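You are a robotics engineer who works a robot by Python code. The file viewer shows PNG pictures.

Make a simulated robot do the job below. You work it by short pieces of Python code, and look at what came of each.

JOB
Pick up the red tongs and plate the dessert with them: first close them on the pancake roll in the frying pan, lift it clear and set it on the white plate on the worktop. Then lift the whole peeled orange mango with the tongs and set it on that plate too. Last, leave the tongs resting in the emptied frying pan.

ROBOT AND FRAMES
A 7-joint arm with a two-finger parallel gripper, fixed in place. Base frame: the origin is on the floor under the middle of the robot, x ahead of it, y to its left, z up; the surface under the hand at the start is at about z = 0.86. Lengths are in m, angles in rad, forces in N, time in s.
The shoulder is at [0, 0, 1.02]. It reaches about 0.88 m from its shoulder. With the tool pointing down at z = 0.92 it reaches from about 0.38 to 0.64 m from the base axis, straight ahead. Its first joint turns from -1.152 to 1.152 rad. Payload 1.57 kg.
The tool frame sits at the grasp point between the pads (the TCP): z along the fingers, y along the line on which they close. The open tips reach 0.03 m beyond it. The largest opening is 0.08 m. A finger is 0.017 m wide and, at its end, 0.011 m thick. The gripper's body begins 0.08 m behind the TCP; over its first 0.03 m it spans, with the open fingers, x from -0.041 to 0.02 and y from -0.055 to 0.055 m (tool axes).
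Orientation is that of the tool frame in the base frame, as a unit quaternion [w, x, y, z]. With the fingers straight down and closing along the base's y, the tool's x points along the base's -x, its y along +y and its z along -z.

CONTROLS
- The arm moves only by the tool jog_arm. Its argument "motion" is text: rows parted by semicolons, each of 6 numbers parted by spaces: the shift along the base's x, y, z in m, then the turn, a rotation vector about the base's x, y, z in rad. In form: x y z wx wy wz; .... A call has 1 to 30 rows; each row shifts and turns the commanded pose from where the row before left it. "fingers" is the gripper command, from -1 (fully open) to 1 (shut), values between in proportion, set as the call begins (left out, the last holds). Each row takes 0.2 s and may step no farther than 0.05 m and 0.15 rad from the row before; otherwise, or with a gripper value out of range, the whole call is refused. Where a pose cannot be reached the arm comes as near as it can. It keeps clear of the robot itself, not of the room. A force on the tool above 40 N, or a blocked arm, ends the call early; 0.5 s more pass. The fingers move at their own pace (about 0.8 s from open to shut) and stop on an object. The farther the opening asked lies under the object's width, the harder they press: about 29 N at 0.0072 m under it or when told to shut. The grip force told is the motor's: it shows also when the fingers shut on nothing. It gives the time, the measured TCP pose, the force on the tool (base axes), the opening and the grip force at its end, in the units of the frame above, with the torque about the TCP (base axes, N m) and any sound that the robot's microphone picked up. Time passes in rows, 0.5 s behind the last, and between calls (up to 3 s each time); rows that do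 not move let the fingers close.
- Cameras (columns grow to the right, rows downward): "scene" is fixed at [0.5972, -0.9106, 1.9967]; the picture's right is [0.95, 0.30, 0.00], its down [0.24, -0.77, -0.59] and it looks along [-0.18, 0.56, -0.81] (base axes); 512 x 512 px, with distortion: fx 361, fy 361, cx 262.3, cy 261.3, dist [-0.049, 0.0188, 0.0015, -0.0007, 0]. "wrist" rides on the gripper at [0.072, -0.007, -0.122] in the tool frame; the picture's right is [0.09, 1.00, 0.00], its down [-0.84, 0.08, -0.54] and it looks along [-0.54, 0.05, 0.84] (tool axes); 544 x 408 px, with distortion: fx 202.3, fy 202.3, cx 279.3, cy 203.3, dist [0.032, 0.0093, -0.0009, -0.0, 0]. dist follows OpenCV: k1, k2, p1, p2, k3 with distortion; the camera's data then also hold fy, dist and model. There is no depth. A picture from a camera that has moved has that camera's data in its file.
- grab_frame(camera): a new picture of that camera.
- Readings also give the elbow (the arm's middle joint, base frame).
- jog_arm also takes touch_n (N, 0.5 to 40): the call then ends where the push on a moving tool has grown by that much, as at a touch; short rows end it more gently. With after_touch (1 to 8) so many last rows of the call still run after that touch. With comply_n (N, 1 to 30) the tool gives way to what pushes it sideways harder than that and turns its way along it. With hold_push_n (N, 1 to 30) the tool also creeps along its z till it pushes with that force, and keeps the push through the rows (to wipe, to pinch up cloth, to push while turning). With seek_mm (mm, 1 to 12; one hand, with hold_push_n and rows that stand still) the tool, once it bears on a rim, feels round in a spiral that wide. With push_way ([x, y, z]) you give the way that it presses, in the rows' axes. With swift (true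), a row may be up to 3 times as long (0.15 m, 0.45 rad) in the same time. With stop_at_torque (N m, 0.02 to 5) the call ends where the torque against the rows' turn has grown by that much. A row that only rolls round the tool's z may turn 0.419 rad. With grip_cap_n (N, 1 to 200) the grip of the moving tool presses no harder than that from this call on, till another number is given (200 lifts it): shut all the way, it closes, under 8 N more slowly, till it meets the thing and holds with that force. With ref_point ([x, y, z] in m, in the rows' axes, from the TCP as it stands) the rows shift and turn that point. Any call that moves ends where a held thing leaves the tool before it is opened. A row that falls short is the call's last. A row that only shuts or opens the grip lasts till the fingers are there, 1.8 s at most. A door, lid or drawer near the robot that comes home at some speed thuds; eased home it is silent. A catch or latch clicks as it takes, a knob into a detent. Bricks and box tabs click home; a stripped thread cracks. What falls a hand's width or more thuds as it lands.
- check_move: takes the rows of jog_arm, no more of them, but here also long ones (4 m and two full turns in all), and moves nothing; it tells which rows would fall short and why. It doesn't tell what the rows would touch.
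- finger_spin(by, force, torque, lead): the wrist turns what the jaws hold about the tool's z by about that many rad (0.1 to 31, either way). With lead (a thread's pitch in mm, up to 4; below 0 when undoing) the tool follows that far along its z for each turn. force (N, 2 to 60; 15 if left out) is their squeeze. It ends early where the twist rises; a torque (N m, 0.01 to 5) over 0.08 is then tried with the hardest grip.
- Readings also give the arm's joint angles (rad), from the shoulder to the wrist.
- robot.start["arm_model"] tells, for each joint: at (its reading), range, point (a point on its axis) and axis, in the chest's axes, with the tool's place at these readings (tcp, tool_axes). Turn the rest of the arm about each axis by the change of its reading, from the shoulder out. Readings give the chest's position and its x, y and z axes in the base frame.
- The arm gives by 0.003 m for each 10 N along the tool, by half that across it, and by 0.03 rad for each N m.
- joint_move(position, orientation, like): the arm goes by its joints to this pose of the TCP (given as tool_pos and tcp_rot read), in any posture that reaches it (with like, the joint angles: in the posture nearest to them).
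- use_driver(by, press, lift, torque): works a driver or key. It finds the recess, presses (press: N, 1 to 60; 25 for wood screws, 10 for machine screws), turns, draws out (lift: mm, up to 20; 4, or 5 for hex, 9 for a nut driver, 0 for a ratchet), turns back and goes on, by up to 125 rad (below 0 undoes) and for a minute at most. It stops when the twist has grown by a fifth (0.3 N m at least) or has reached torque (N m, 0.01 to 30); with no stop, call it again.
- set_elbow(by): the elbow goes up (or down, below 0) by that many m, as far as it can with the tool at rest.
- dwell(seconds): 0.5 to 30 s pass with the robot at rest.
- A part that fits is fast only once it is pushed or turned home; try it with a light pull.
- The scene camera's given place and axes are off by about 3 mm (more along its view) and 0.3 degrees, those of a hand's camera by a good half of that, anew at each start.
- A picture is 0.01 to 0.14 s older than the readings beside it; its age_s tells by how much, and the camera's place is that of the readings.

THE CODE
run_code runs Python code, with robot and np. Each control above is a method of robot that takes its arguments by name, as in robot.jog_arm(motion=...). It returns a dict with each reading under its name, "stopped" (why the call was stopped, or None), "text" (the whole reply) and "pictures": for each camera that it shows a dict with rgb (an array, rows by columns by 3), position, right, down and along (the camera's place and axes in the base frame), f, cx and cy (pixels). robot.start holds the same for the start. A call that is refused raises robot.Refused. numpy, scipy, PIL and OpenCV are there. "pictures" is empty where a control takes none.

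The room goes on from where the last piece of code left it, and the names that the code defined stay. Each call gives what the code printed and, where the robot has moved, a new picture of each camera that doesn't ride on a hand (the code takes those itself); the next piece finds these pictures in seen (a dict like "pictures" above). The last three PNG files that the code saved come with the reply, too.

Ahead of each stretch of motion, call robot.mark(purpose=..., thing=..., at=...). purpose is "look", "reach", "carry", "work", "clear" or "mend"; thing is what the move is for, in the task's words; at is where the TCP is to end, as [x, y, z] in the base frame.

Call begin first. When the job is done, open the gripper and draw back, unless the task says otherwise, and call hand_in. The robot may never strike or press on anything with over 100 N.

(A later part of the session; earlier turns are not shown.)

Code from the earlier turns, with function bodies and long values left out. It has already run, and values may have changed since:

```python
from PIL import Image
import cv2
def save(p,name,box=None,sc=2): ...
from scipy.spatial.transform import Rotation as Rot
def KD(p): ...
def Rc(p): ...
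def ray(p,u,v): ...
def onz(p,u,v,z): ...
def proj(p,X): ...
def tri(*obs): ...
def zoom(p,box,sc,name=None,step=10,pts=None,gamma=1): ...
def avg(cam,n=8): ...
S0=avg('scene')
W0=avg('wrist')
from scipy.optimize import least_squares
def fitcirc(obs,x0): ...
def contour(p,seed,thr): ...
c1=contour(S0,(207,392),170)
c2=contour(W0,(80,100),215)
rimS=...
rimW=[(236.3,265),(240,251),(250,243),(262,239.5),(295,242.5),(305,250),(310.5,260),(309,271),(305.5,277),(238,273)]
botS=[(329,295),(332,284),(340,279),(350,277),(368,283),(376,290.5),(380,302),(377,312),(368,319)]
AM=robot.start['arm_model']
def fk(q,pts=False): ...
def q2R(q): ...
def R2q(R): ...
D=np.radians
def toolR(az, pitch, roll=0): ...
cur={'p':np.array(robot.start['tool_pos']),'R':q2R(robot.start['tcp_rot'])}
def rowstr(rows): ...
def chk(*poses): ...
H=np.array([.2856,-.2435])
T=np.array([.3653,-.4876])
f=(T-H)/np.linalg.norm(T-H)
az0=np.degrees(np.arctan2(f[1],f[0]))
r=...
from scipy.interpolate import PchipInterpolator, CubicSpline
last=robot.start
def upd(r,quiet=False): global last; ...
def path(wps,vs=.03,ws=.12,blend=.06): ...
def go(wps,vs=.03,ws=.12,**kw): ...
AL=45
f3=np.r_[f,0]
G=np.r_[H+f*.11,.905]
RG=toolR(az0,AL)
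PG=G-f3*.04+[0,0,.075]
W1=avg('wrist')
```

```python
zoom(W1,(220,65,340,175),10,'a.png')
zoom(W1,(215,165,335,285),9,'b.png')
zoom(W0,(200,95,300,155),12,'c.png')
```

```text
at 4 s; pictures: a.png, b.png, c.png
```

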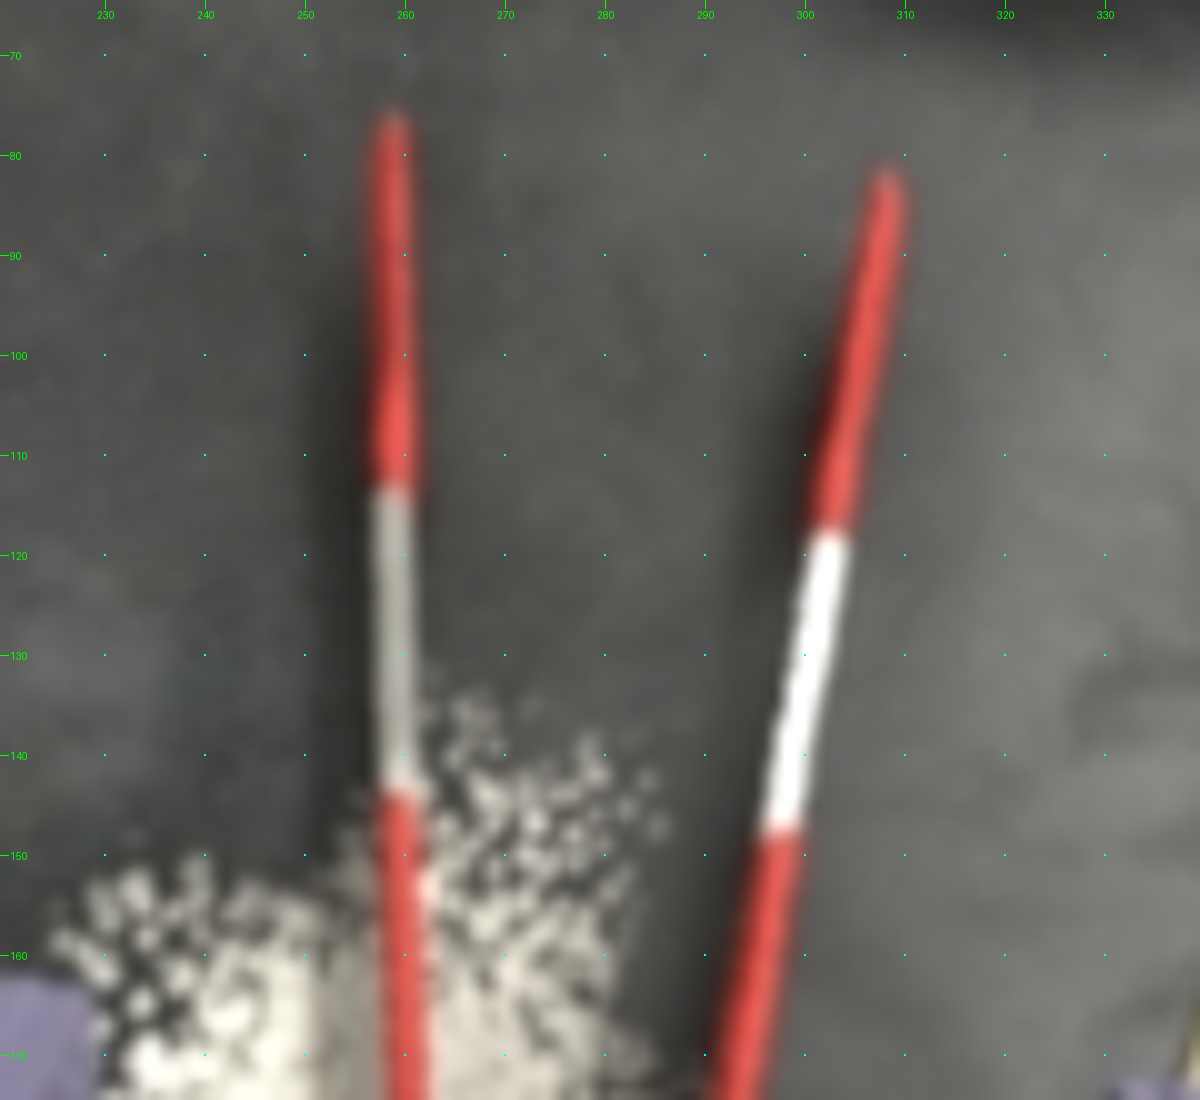

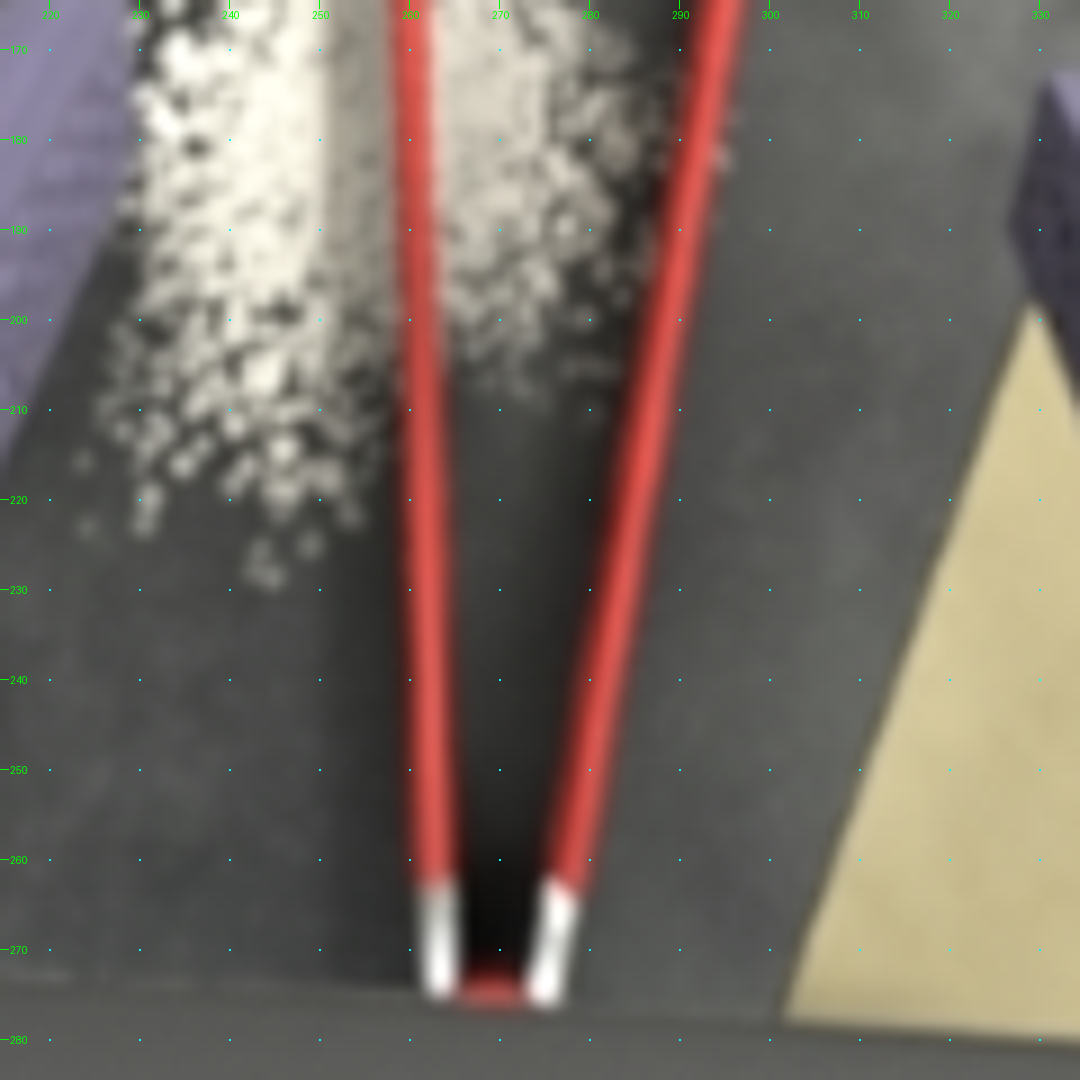

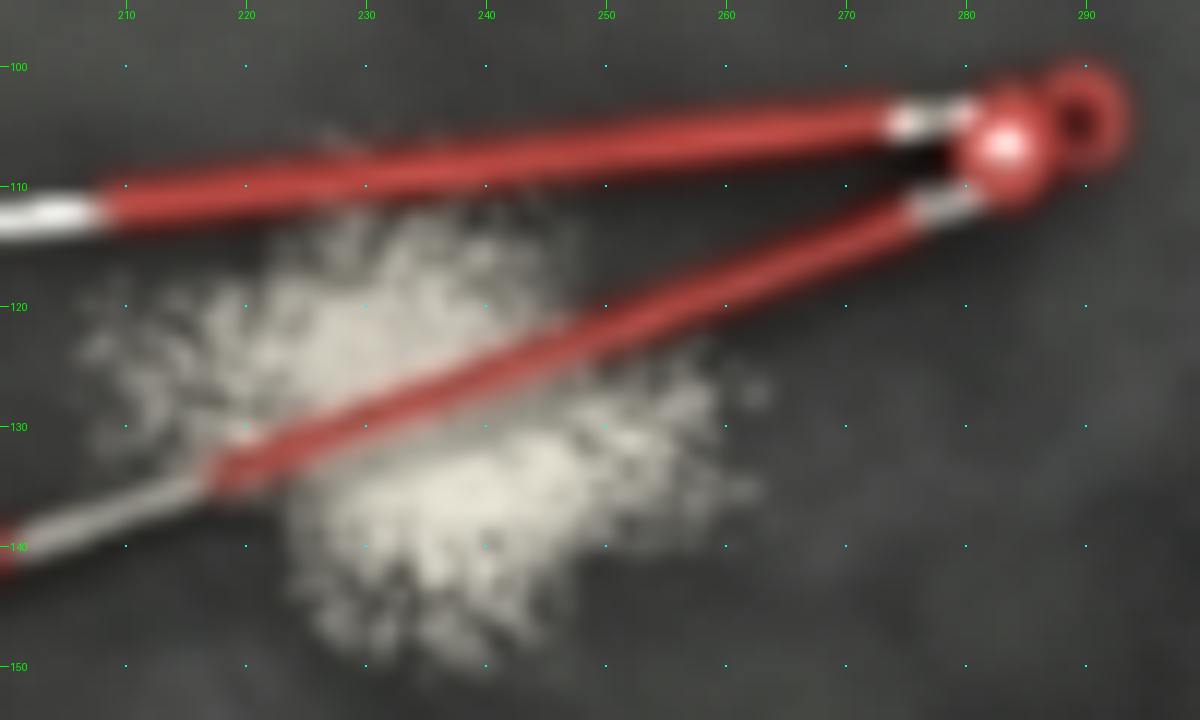

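```python
feat=[('tipL',(222.8,345),(164.5,117),(308.5,82)),('tipR',(243.6,345),(180,147),(259,76.3)),
 ('L silver end',(225.4,329.5),(188.5,114),(302.6,118)),('L silver start',(227.2,316.8),(207.5,112),(297.7,147.3)),('R silver end',(242.2,328.5),(201,140),(258.8,113.3)),('R silver start',(241,316.5),(216.5,134.5),(259.3,143.7)),
 ('L red start',(233.4,283),(273.3,104.7),(277,262.8)),('R red start',(237.9,282),(275.3,112.3),(263,262.6))]
F={}
for n,a,b,c in feat:
    F[n]=tri((S0,*a),(W0,*b),(W1,*c))[0]
    print(n,*tri((S0,*a),(W0,*b),(W1,*c)),tri((S0,*a),(W1,*c))[0],tri((W0,*b),(W1,*c))[0])
def ortho(p,x0,x1,y0,y1,z,res=.001):
    xs=np.arange(x0,x1,res);ys=np.arange(y1,y0,-res);X,Y=np.meshgrid(xs,ys)
    uv=proj(p,np.c_[X.ravel(),Y.ravel(),np.full(X.size,z)]).reshape(*X.shape,2).astype(np.float32)
    return cv2.remap(p['rgb'],uv[...,0],uv[...,1],cv2.INTER_CUBIC)
for z in np.arange(.85,.891,.005):
    o=[cv2.GaussianBlur(ortho(p,.355,.41,-.39,-.27,z)[...,2].astype(float),(0,0),2) for p in (S0,W0,W1)]
    cc=np.corrcoef([a.ravel() for a in o]);print(round(z,3),cc[0,1].round(3),cc[0,2].round(3),cc[1,2].round(3))
Image.fromarray(np.hstack([ortho(p,.22,.45,-.6,-.0,.873) for p in (S0,W0,W1)])).resize((1380,1200),Image.BICUBIC).save('a.png')
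zoom(W0,(320,115,390,170),14,'b.png');zoom(S0,(245,228,285,268),20,'c.png',step=5)
```

```text
tipL [ 0.3338 -0.4979  0.8843] [0.0016, 0.0006, 0.0012] [ 0.3337 -0.4982  0.8845] [ 0.3344 -0.4973  0.8846]
tipR [ 0.3977 -0.4774  0.8842] [0.0008, 0.0009, 0.001] [ 0.3979 -0.4778  0.8848] [ 0.3968 -0.475   0.8876]
L silver end [ 0.3222 -0.4444  0.8852] [0.0013, 0.0004, 0.0015] [ 0.3222 -0.4442  0.885 ] [ 0.3236 -0.4469  0.8803]
L silver start [ 0.313  -0.4009  0.8911] [0.0015, 0.0011, 0.0022] [ 0.313  -0.4003  0.8905] [ 0.3151 -0.4057  0.8794]
R silver end [ 0.3751 -0.4248  0.8881] [0.0012, 0.0007, 0.0016] [ 0.3754 -0.425   0.8886] [ 0.3755 -0.4242  0.8887]
R silver start [ 0.3576 -0.3859  0.8924] [0.0014, 0.0009, 0.0021] [ 0.3577 -0.3854  0.892 ] [ 0.3616 -0.3905  0.8796]
L red start [ 0.2859 -0.2642  0.889 ] [0.002, 0.0001, 0.002] [ 0.2859 -0.2643  0.8892] [ 0.287  -0.2637  0.8814]
R red start [ 0.3002 -0.2587  0.8938] [0.0008, 0.001, 0.0018] [ 0.301  -0.2593  0.8956] [ 0.3016 -0.2583  0.8804]
0.85 0.807 0.551 0.75
0.855 0.871 0.605 0.737
0.86 0.921 0.648 0.727
0.865 0.963 0.676 0.72
0.87 0.983 0.679 0.715
0.875 0.956 0.623 0.707
0.88 0.908 0.535 0.695
0.885 0.859 0.437 0.682
0.89 0.801 0.343 0.669
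at 4 s; pictures: a.png, b.png, c.png
```

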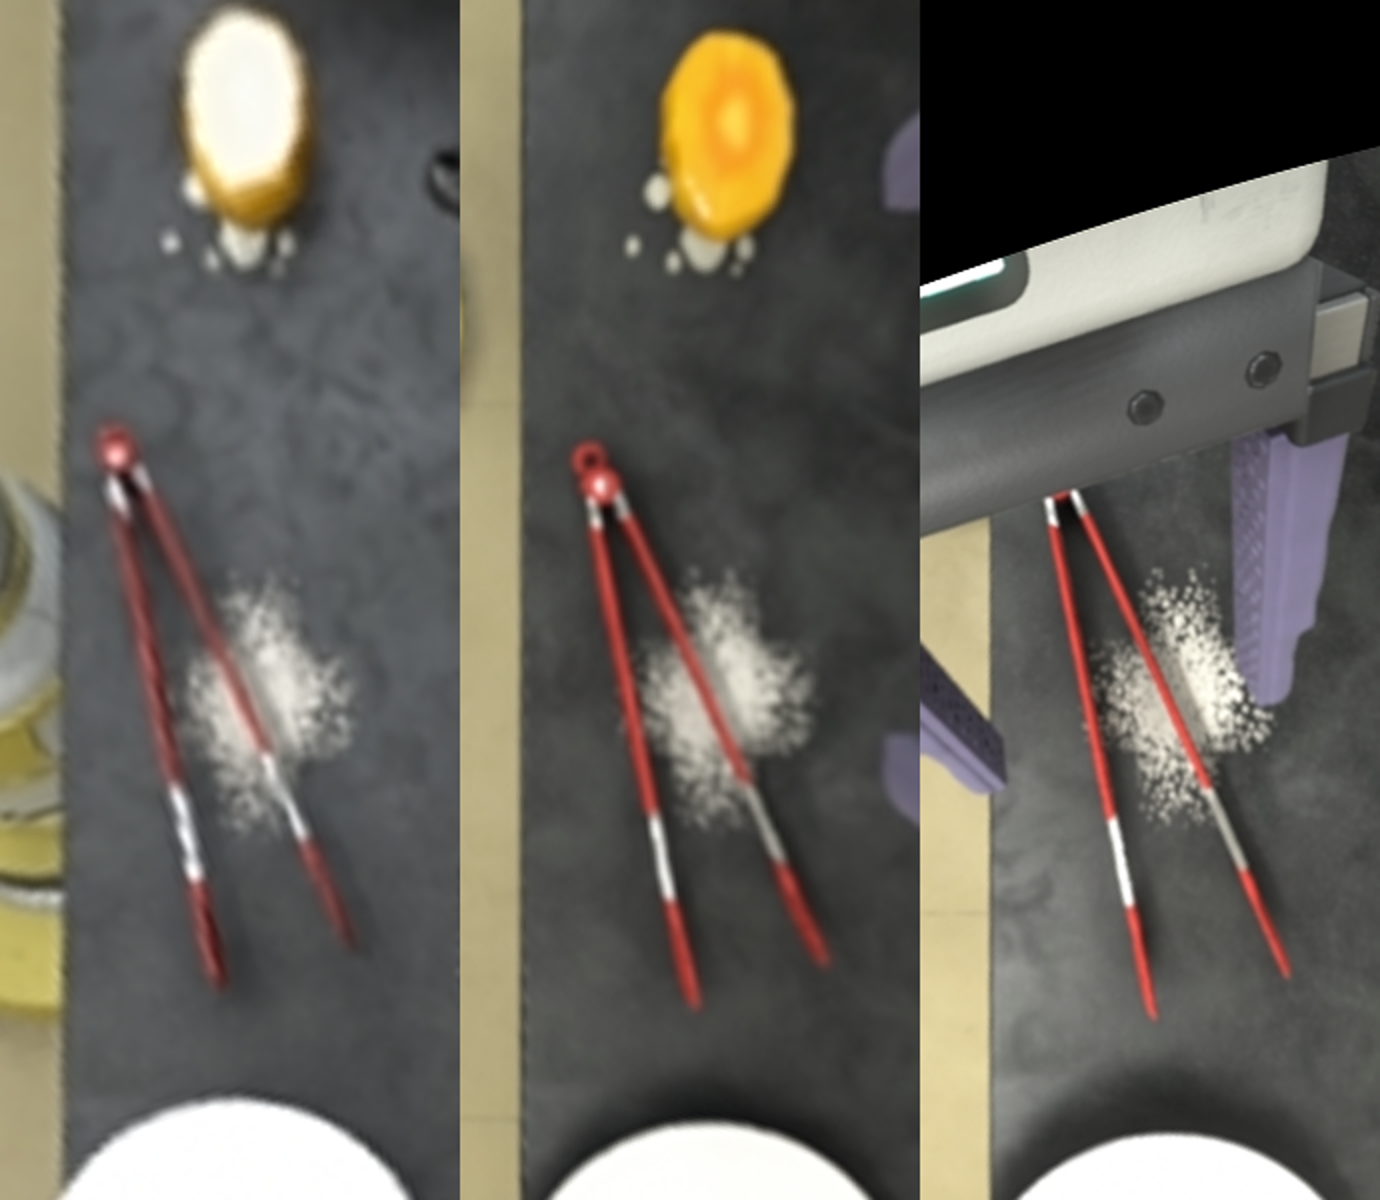

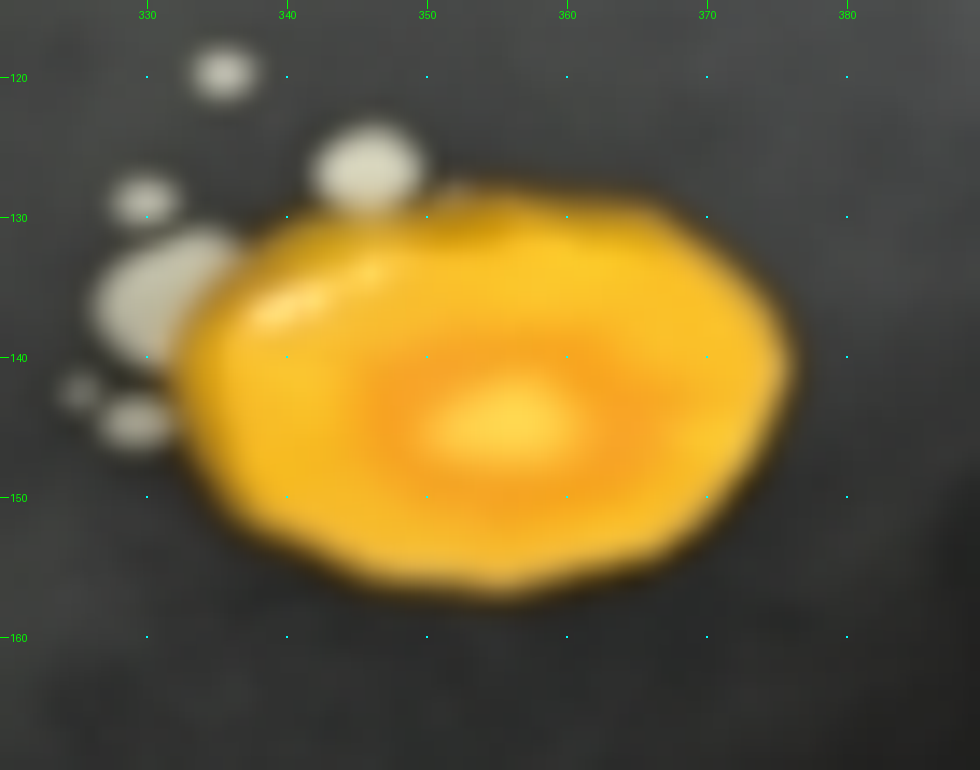

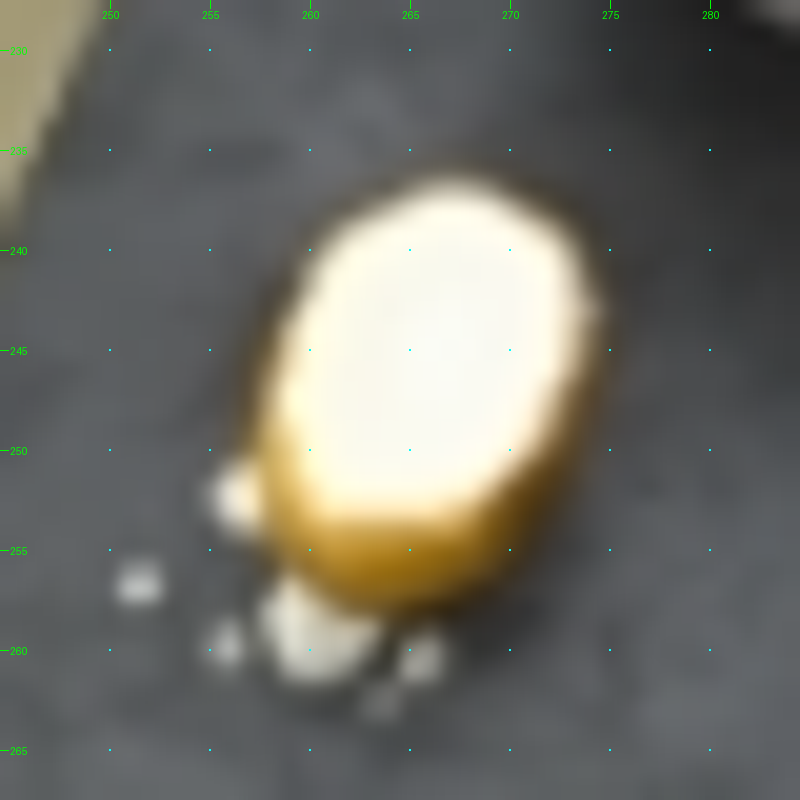

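```python
def ony(p,u,v,y):
    o,d=ray(p,u,v); return o+d*(y-o[1])/d[1]
for uv in [(245,185),(244,196),(238,198),(241,172)]: print(uv,ony(S0,*uv,-.25)-robot.start['tool_pos'],ony(S0,*uv,-.20)-robot.start['tool_pos'])
R0=q2R(robot.start['tcp_rot']);p0=np.array(robot.start['tool_pos'])
body=np.array([[x,y,z] for x in(-.041,.02) for y in(-.055,.055) for z in(-.08,-.11)])
fing=np.array([[x,y,.03] for x in(-.0085,.0085) for y in(-.04,.04)])
zoom(S0,(195,125,265,240),9,'a.png',pts=np.r_[body,fing,[[.072,-.007,-.122]]]@R0.T+p0,gamma=.6)
zoom(W1,(190,140,370,230),7,'b.png',pts=fing@cur['R'].T+cur['p'])
for n,a,b,c in feat: print(n,onz(W1,*c,.886),onz(W0,*b,.886))
```

```text
(245, 185) [0.0458 0.0002 0.1226] [0.0266 0.0502 0.0745]
(244, 196) [0.0414 0.0002 0.0825] [0.0218 0.0502 0.0315]
(238, 198) [0.0237 0.0002 0.0701] [0.0027 0.0502 0.0181]
(241, 172) [0.0369 0.0002 0.1631] [0.017  0.0502 0.1181]
tipL [ 0.3348 -0.4963  0.886 ] [ 0.3336 -0.4964  0.886 ]
tipR [ 0.3981 -0.4765  0.886 ] [ 0.3967 -0.4757  0.886 ]
L silver end [ 0.3234 -0.443   0.886 ] [ 0.3221 -0.4445  0.886 ]
L silver start [ 0.3149 -0.4022  0.886 ] [ 0.3139 -0.4037  0.886 ]
R silver end [ 0.3775 -0.4262  0.886 ] [ 0.3753 -0.425   0.886 ]
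R silver start [ 0.3607 -0.3876  0.886 ] [ 0.3592 -0.3886  0.886 ]
L red start [ 0.2875 -0.2634  0.886 ] [ 0.2862 -0.2642  0.886 ]
R red start [ 0.3019 -0.258   0.886 ] [ 0.3004 -0.2589  0.886 ]
at 4 s; pictures: a.png, b.png
```

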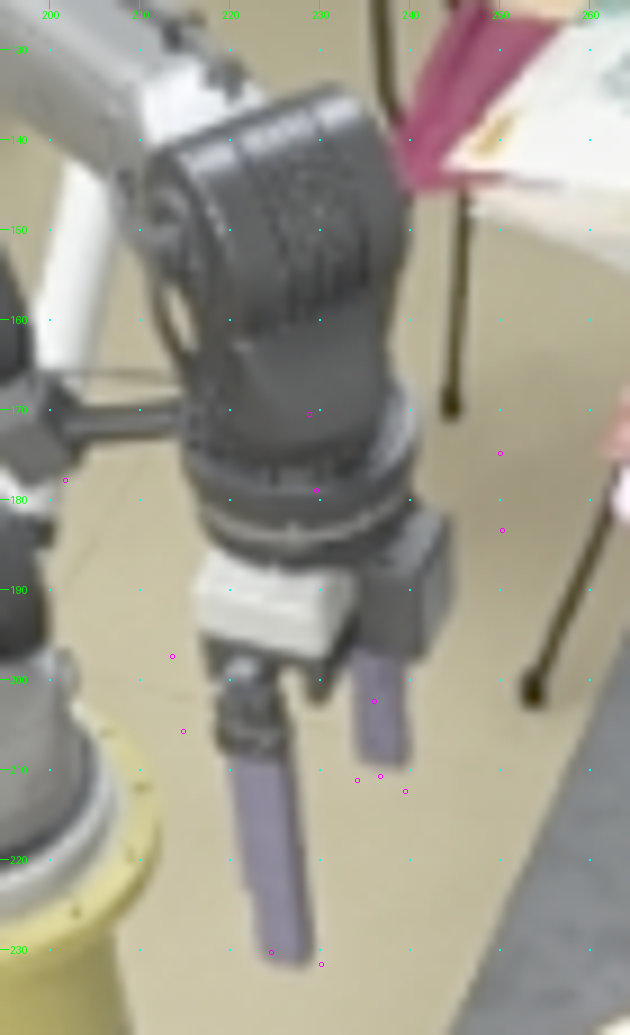

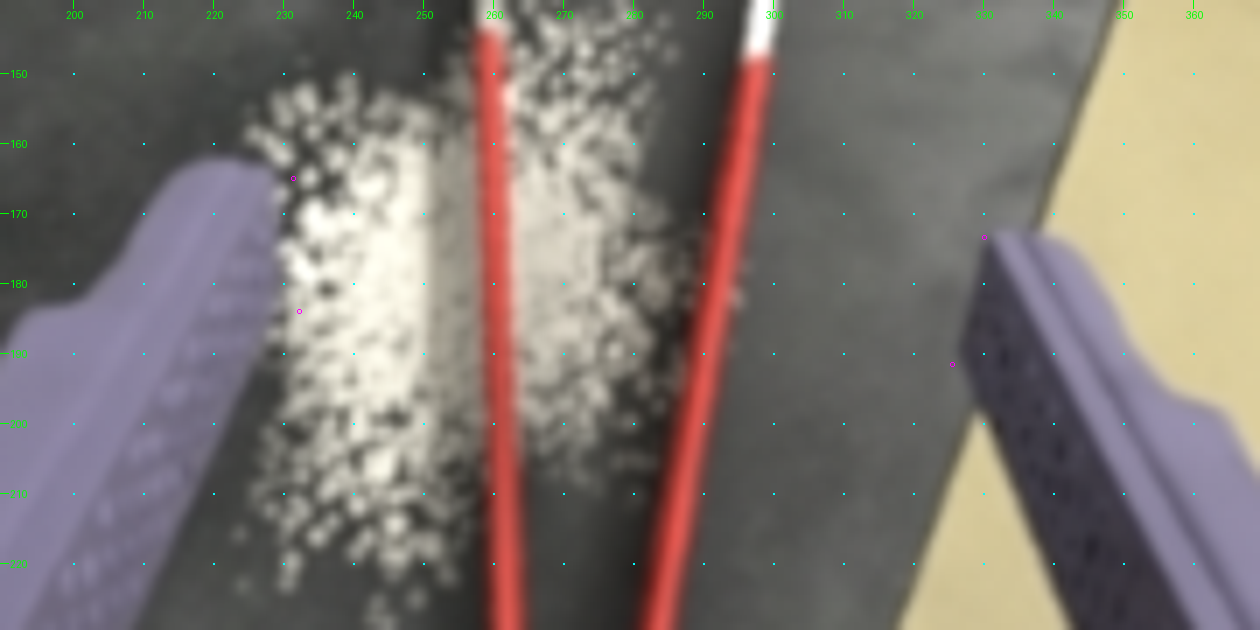

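```python
AL=41;az0=-72.3;f=np.array([np.cos(D(az0)),np.sin(D(az0))]);f3=np.r_[f,0]
H=np.array([.2942,-.2611])-f*.021
G=np.r_[H+f*.096,.907];RG=toolR(az0,AL)
def fc(w): return 1-w/.04
robot.mark(purpose='reach',thing='red tongs',at=[G[0],G[1],.897])
go([(G,RG)],vs=.022,fingers=fc(.062))
r=robot.jog_arm(motion=rowstr([[0,0,-.002,0,0,0]]*13+[[0,0,.002,0,0,0]]),touch_n=2.5,after_touch=1);upd(r)
W2=avg('wrist');save(W2,'w.png',None,2.5)
```

```text
time: 5.8
tool_pos: [0.3148, -0.3335, 0.9084]
tcp_rot: [0.245, 0.736, -0.535, 0.335]
ft_force: [-0.9, -0.5, -0.3]
ft_torque: [-0.04, 0.0, 0.05]
gripper_width: 0.0619
finger_force: 0.2
joint angles: [0.581, -0.021, 0.916, 1.768, -2.004, 0.55, -0.59]
elbow: [0.1296, -0.088, 1.2954]
joints allow a turn about the tool's z of: [4.189, -2.618]
chest position: [-0.0004, -0.0004, 1.0197]
chest axes: [[1.0, 0.0, 0.0], [0.0, 1.0, 0.0], [0.0, 0.0, 1.0]]
rows 6 err [-0.0022 -0.001   0.0014] [-0.0013  0.0019  0.0038]
time: 9.4
tool_pos: [0.3171, -0.3327, 0.8881]
tcp_rot: [0.245, 0.736, -0.535, 0.335]
ft_force: [-0.3, -0.2, -0.3]
ft_torque: [0.0, -0.03, 0.03]
gripper_width: 0.0619
finger_force: 0.1
joint angles: [0.579, 0.023, 0.944, 1.754, -2.082, 0.576, -0.496]
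elbow: [0.1453, -0.0966, 1.2858]
joints allow a turn about the tool's z of: [4.014, -2.793]
a touch in row 13; it went on from row 14
chest position: [-0.0004, -0.0004, 1.0197]
chest axes: [[1.0, 0.0, 0.0], [0.0, 1.0, 0.0], [0.0, 0.0, 1.0]]
at 9 s; pictures: scene, w.png
```

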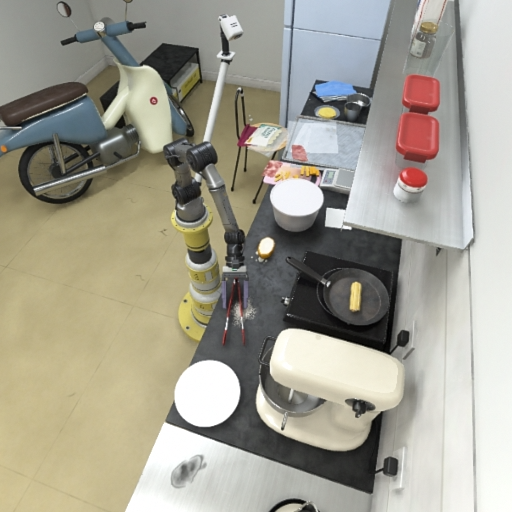

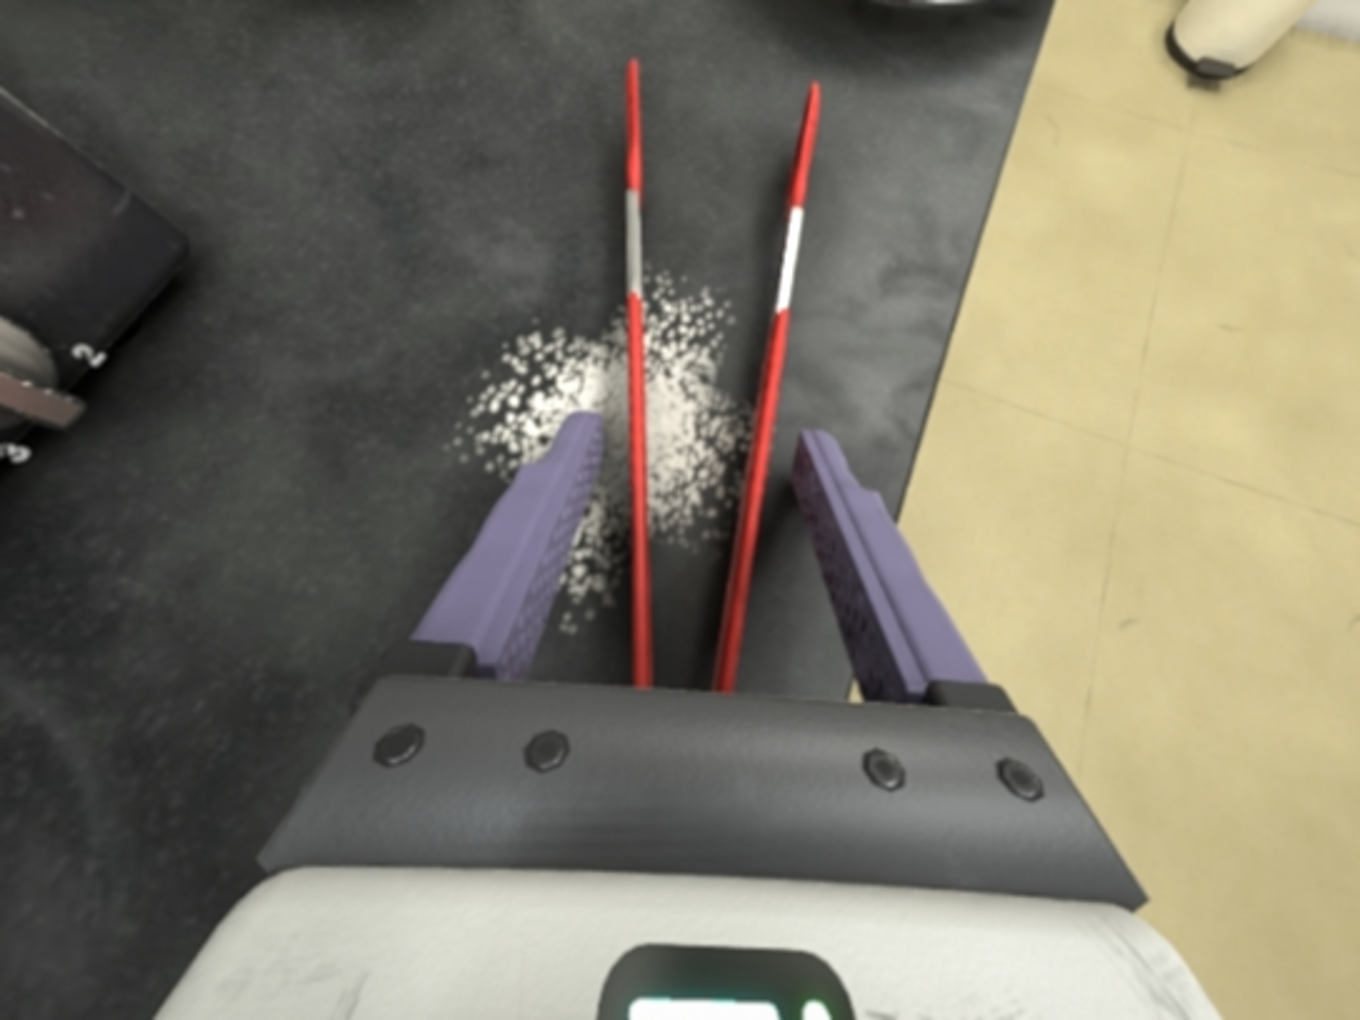

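```python
zoom(W2,(225,15,345,135),9,'a.png')
zoom(W2,(215,140,345,220),9,'b.png')
S2=avg('scene');zoom(S2,(205,250,275,355),10,'c.png')
for z in np.arange(.85,.876,.0025):
    o=[cv2.GaussianBlur(ortho(p,.37,.40,-.385,-.345,z,.0005)[...,2].astype(float),(0,0),1) for p in (W1,W2)]
    cc=np.corrcoef([a.ravel() for a in o]);print(round(z,4),cc[0,1].round(3))
```

```text
0.85 0.803
0.8525 0.867
0.855 0.906
0.8575 0.925
0.86 0.918
0.8625 0.883
0.865 0.836
0.8675 0.785
0.87 0.728
0.8725 0.667
0.875 0.607
at 9 s; pictures: a.png, b.png, c.png
```

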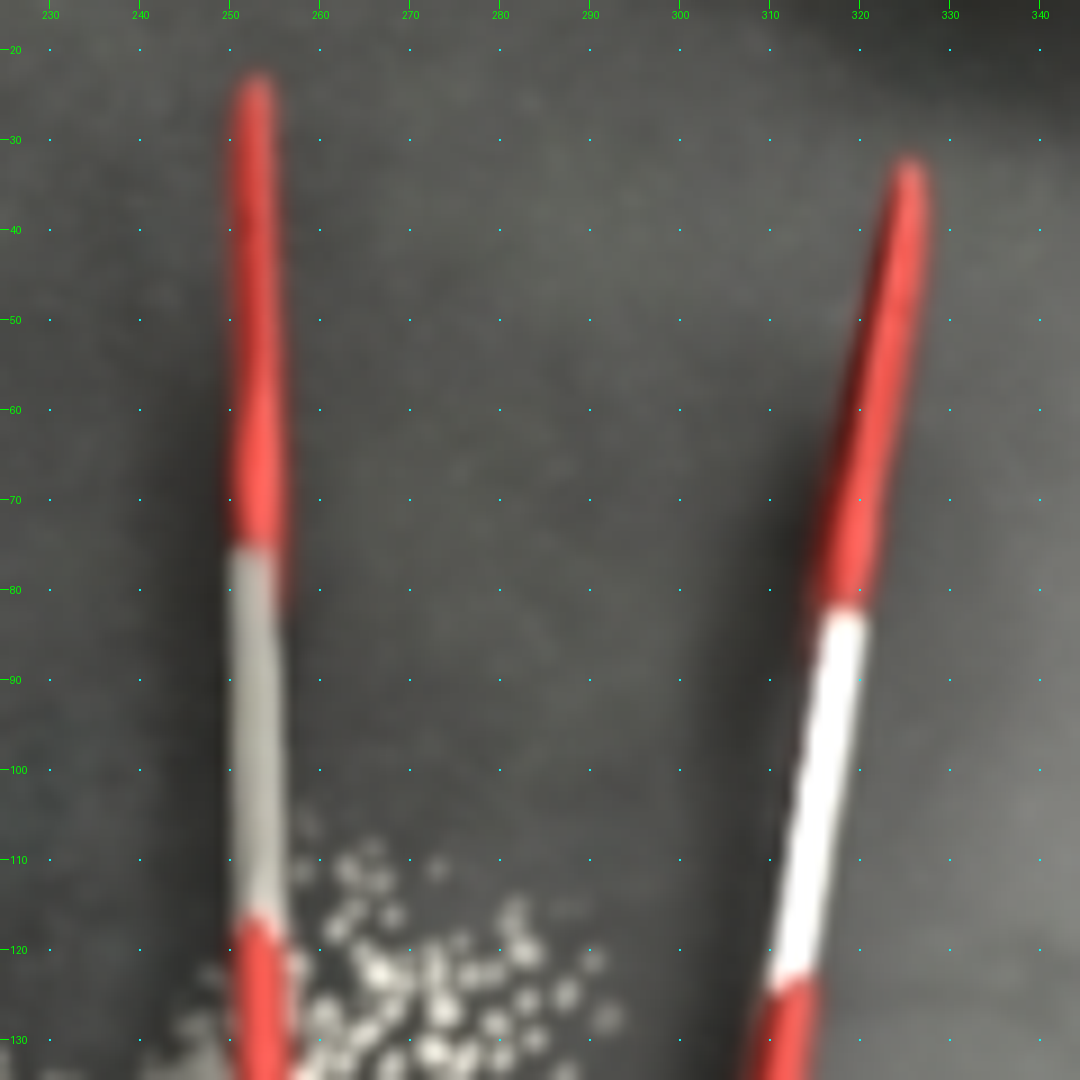

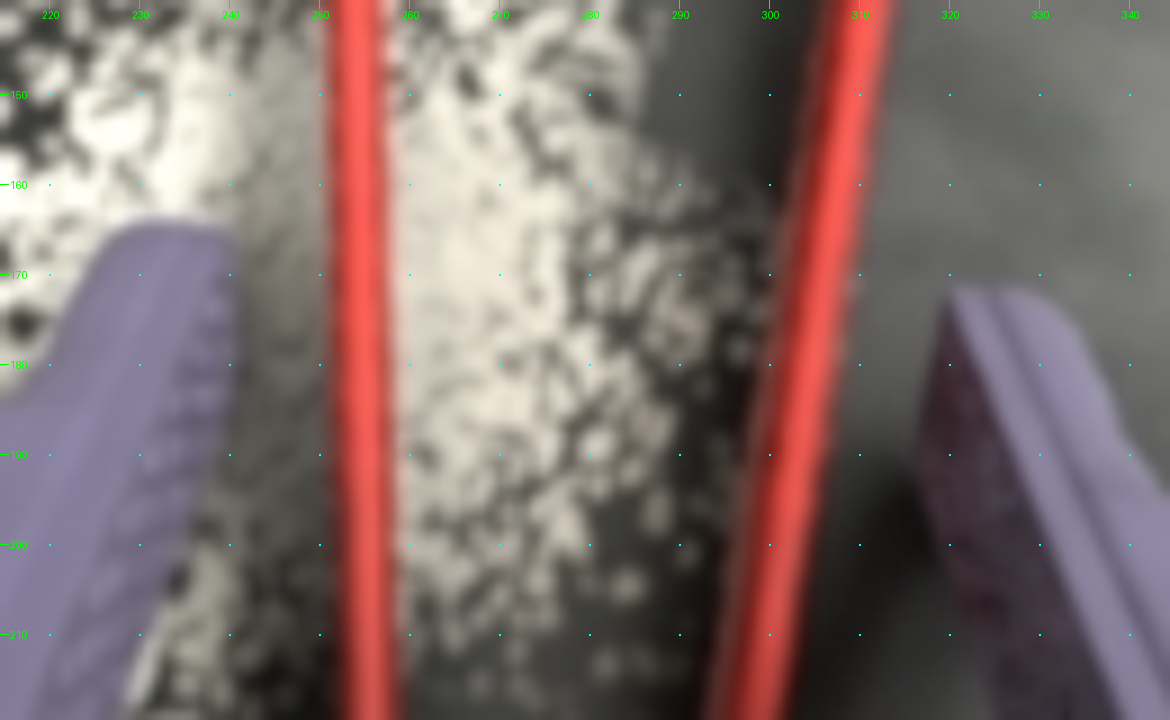

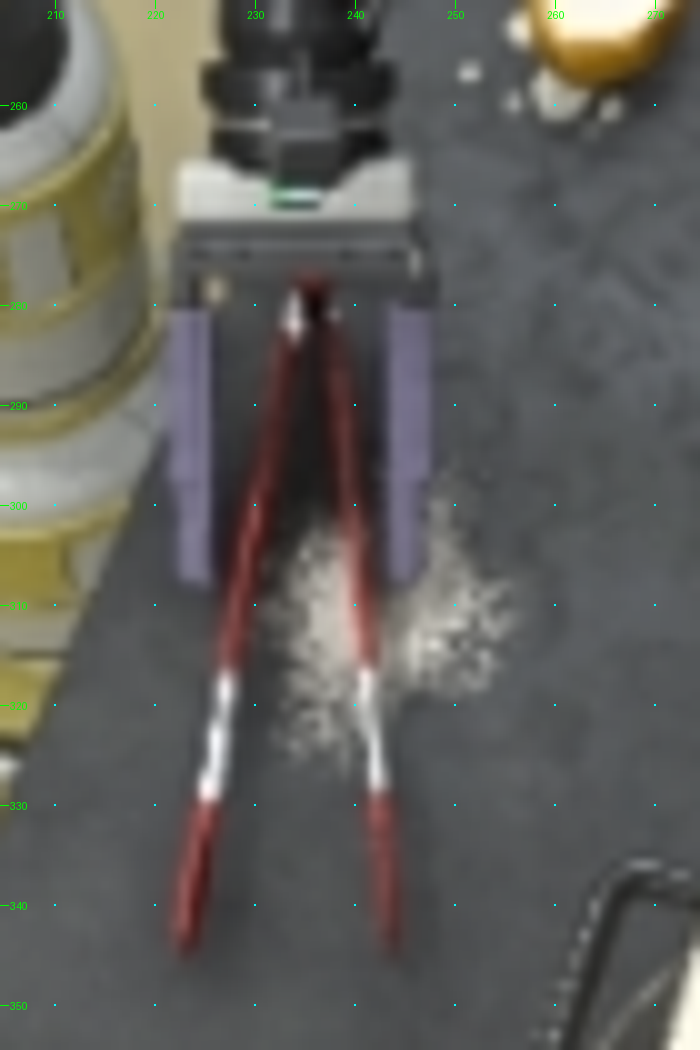

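```python
w2={'tipL':(325.7,32.3),'tipR':(253,23),'L silver end':(318.5,82.3),'L silver start':(312.6,122.6),'R silver end':(252.4,75.3),'R silver start':(252.9,116.3)}
for n,a,b,c in feat:
    if n in w2:
        X,e=tri((W1,*c),(W2,*w2[n]));X2,e2=tri((W0,*b),(W1,*c),(W2,*w2[n]));print(n,X,e,X2,e2,'tool',(X2-cur['p'])@cur['R'],'scene resid',proj(S0,X2)[0]-a)
print(np.linalg.norm(onz(W2,251.1,166,.882)-onz(W2,309.3,171,.882)))
robot.mark(purpose='reach',thing='red tongs',at=cur['p'].tolist())
Z=[0]*6
r=robot.jog_arm(motion=rowstr([Z]*2),fingers=fc(.0405));upd(r)
W3=avg('wrist');save(W3,'w.png',None,2.5);zoom(W3,(225,15,345,195),6,'a.png')
```

```text
tipL [ 0.3352 -0.4981  0.884 ] [0.0002, 0.0002] [ 0.3348 -0.4975  0.8844] [0.0008, 0.0003, 0.0005] tool [0.1035 0.0339 0.125 ] scene resid [ 0.7897 -0.0784]
tipR [ 0.3993 -0.4786  0.8835] [0.0002, 0.0002] [ 0.3977 -0.476   0.8856] [0.0009, 0.0007, 0.0006] tool [ 0.1038 -0.0326  0.1233] scene resid [ 0.3264 -0.656 ]
L silver end [ 0.324  -0.4485  0.8784] [0.0, 0.0] [ 0.3238 -0.4473  0.8796] [0.0004, 0.0003, 0.0002] tool [0.0663 0.0289 0.0895] scene resid [0.6109 1.6655]
L silver start [ 0.3152 -0.4053  0.8803] [0.0001, 0.0001] [ 0.3152 -0.4056  0.8798] [0.0001, 0.0, 0.0001] tool [0.0388 0.0243 0.0574] scene resid [0.7776 2.9871]
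R silver end [ 0.3808 -0.4326  0.876 ] [0.0002, 0.0002] [ 0.3776 -0.4268  0.8826] [0.0013, 0.0015, 0.0008] tool [ 0.0668 -0.0286  0.0852] scene resid [0.8987 1.3539]
R silver start [ 0.362  -0.3899  0.8811] [0.0001, 0.0001] [ 0.3616 -0.39    0.8809] [0.0009, 0.0003, 0.0005] tool [ 0.0393 -0.0247  0.0562] scene resid [1.2528 2.8766]
0.04423753007414857
time: 10.2
tool_pos: [0.3171, -0.3328, 0.8882]
tcp_rot: [0.245, 0.736, -0.535, 0.335]
ft_force: [-0.1, -0.1, 0.0]
mean force: [0.0, -0.14, 0.05]
ft_torque: [-0.03, 0.0, -0.02]
gripper_width: 0.0407
finger_force: 2.5
joint angles: [0.579, 0.023, 0.944, 1.754, -2.082, 0.576, -0.496]
elbow: [0.1453, -0.0966, 1.2858]
joints allow a turn about the tool's z of: [4.014, -2.793]
chest position: [-0.0004, -0.0004, 1.0197]
chest axes: [[1.0, 0.0, 0.0], [0.0, 1.0, 0.0], [0.0, 0.0, 1.0]]
at 10 s; pictures: scene, w.png, a.png
```

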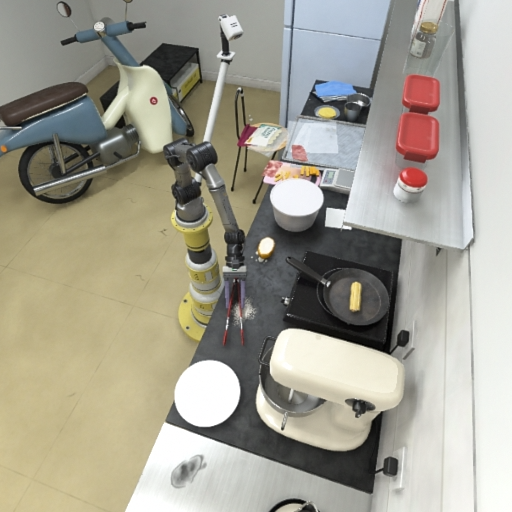

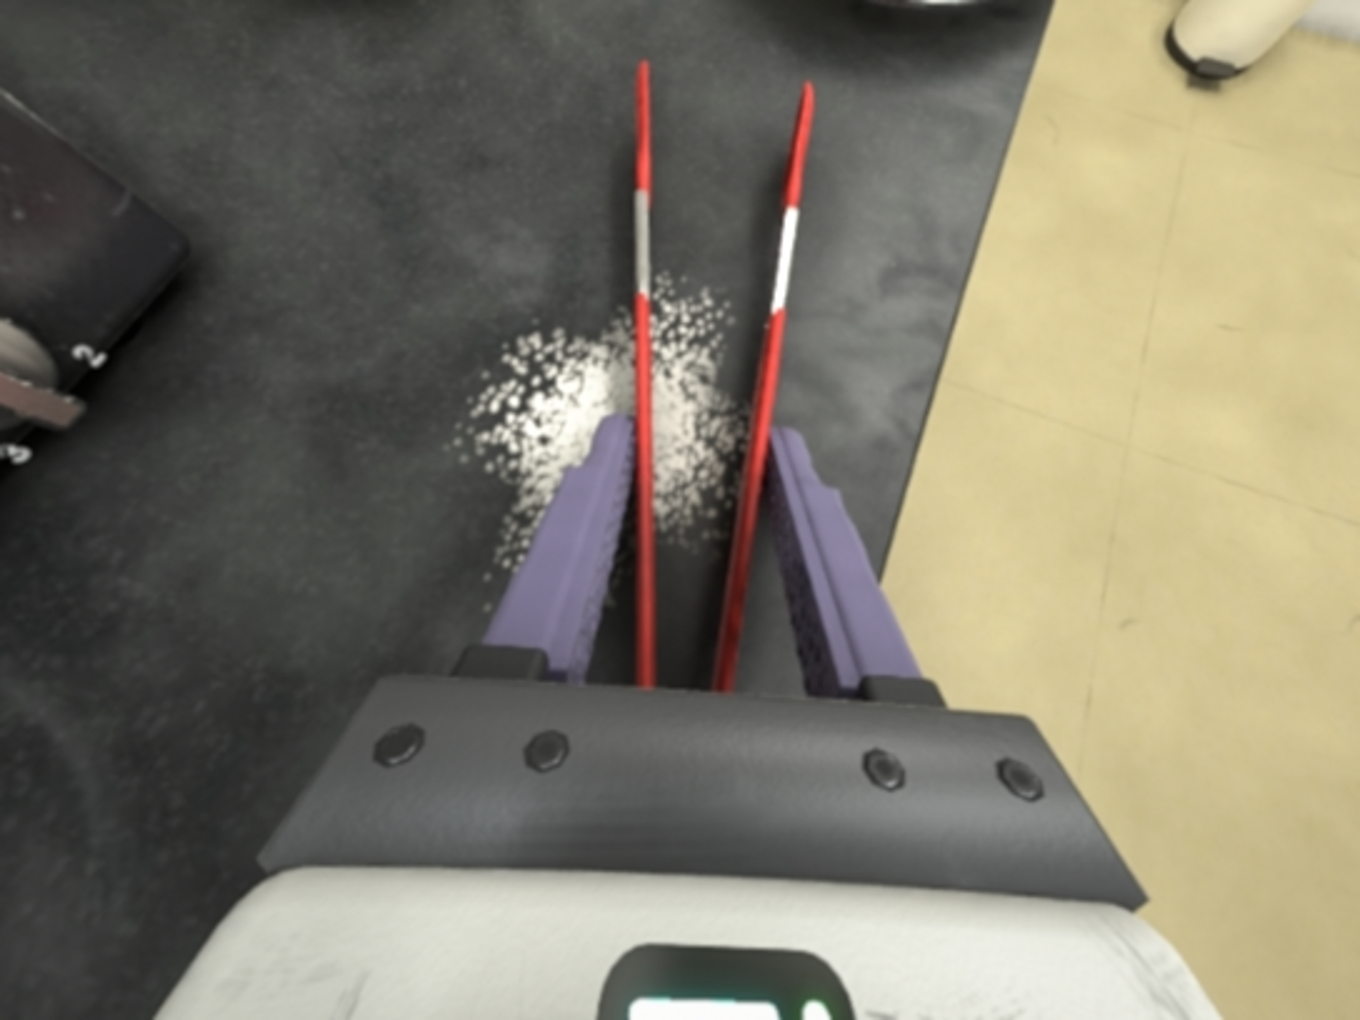

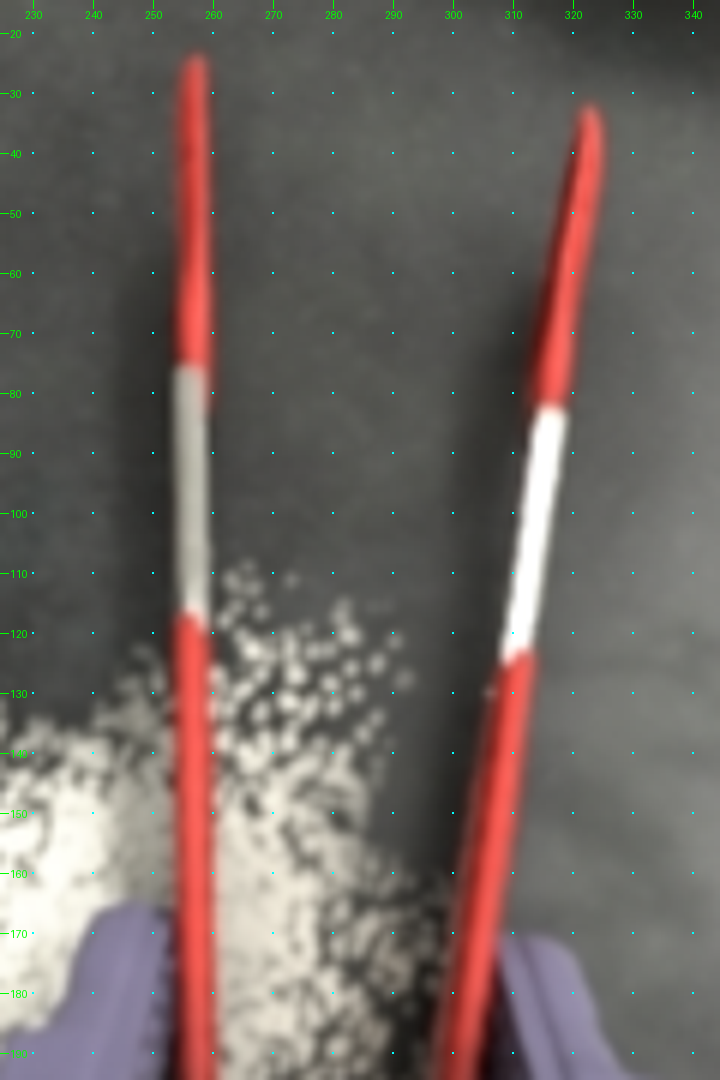

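```python
robot.mark(purpose='carry',thing='red tongs',at=[.322,-.322,.95])
go([(cur['p']+[0,0,.025],cur['R']),(np.array([.322,-.322,.95]),cur['R'])],vs=.014)
W4=avg('wrist');save(W4,'w.png',None,2);zoom(W4,(225,10,345,195),6,'a.png')
S4=avg('scene');zoom(S4,(200,235,275,355),9,'c.png')
```

```text
time: 11.9
tool_pos: [0.3203, -0.3216, 0.947]
tcp_rot: [0.245, 0.736, -0.536, 0.334]
ft_force: [0.3, 0.2, -1.6]
ft_torque: [0.04, 0.01, -0.01]
gripper_width: 0.0407
finger_force: 2.2
joint angles: [0.541, -0.021, 0.735, 1.876, -1.841, 0.541, -0.738]
elbow: [0.12, -0.0706, 1.3248]
joints allow a turn about the tool's z of: [4.363, -2.443]
chest position: [-0.0004, -0.0004, 1.0197]
chest axes: [[1.0, 0.0, 0.0], [0.0, 1.0, 0.0], [0.0, 0.0, 1.0]]
rows 7 err [-0.0017  0.0004 -0.003 ] [ 0.0017  0.001  -0.002 ]
at 12 s; pictures: scene, w.png, a.png, c.png
```

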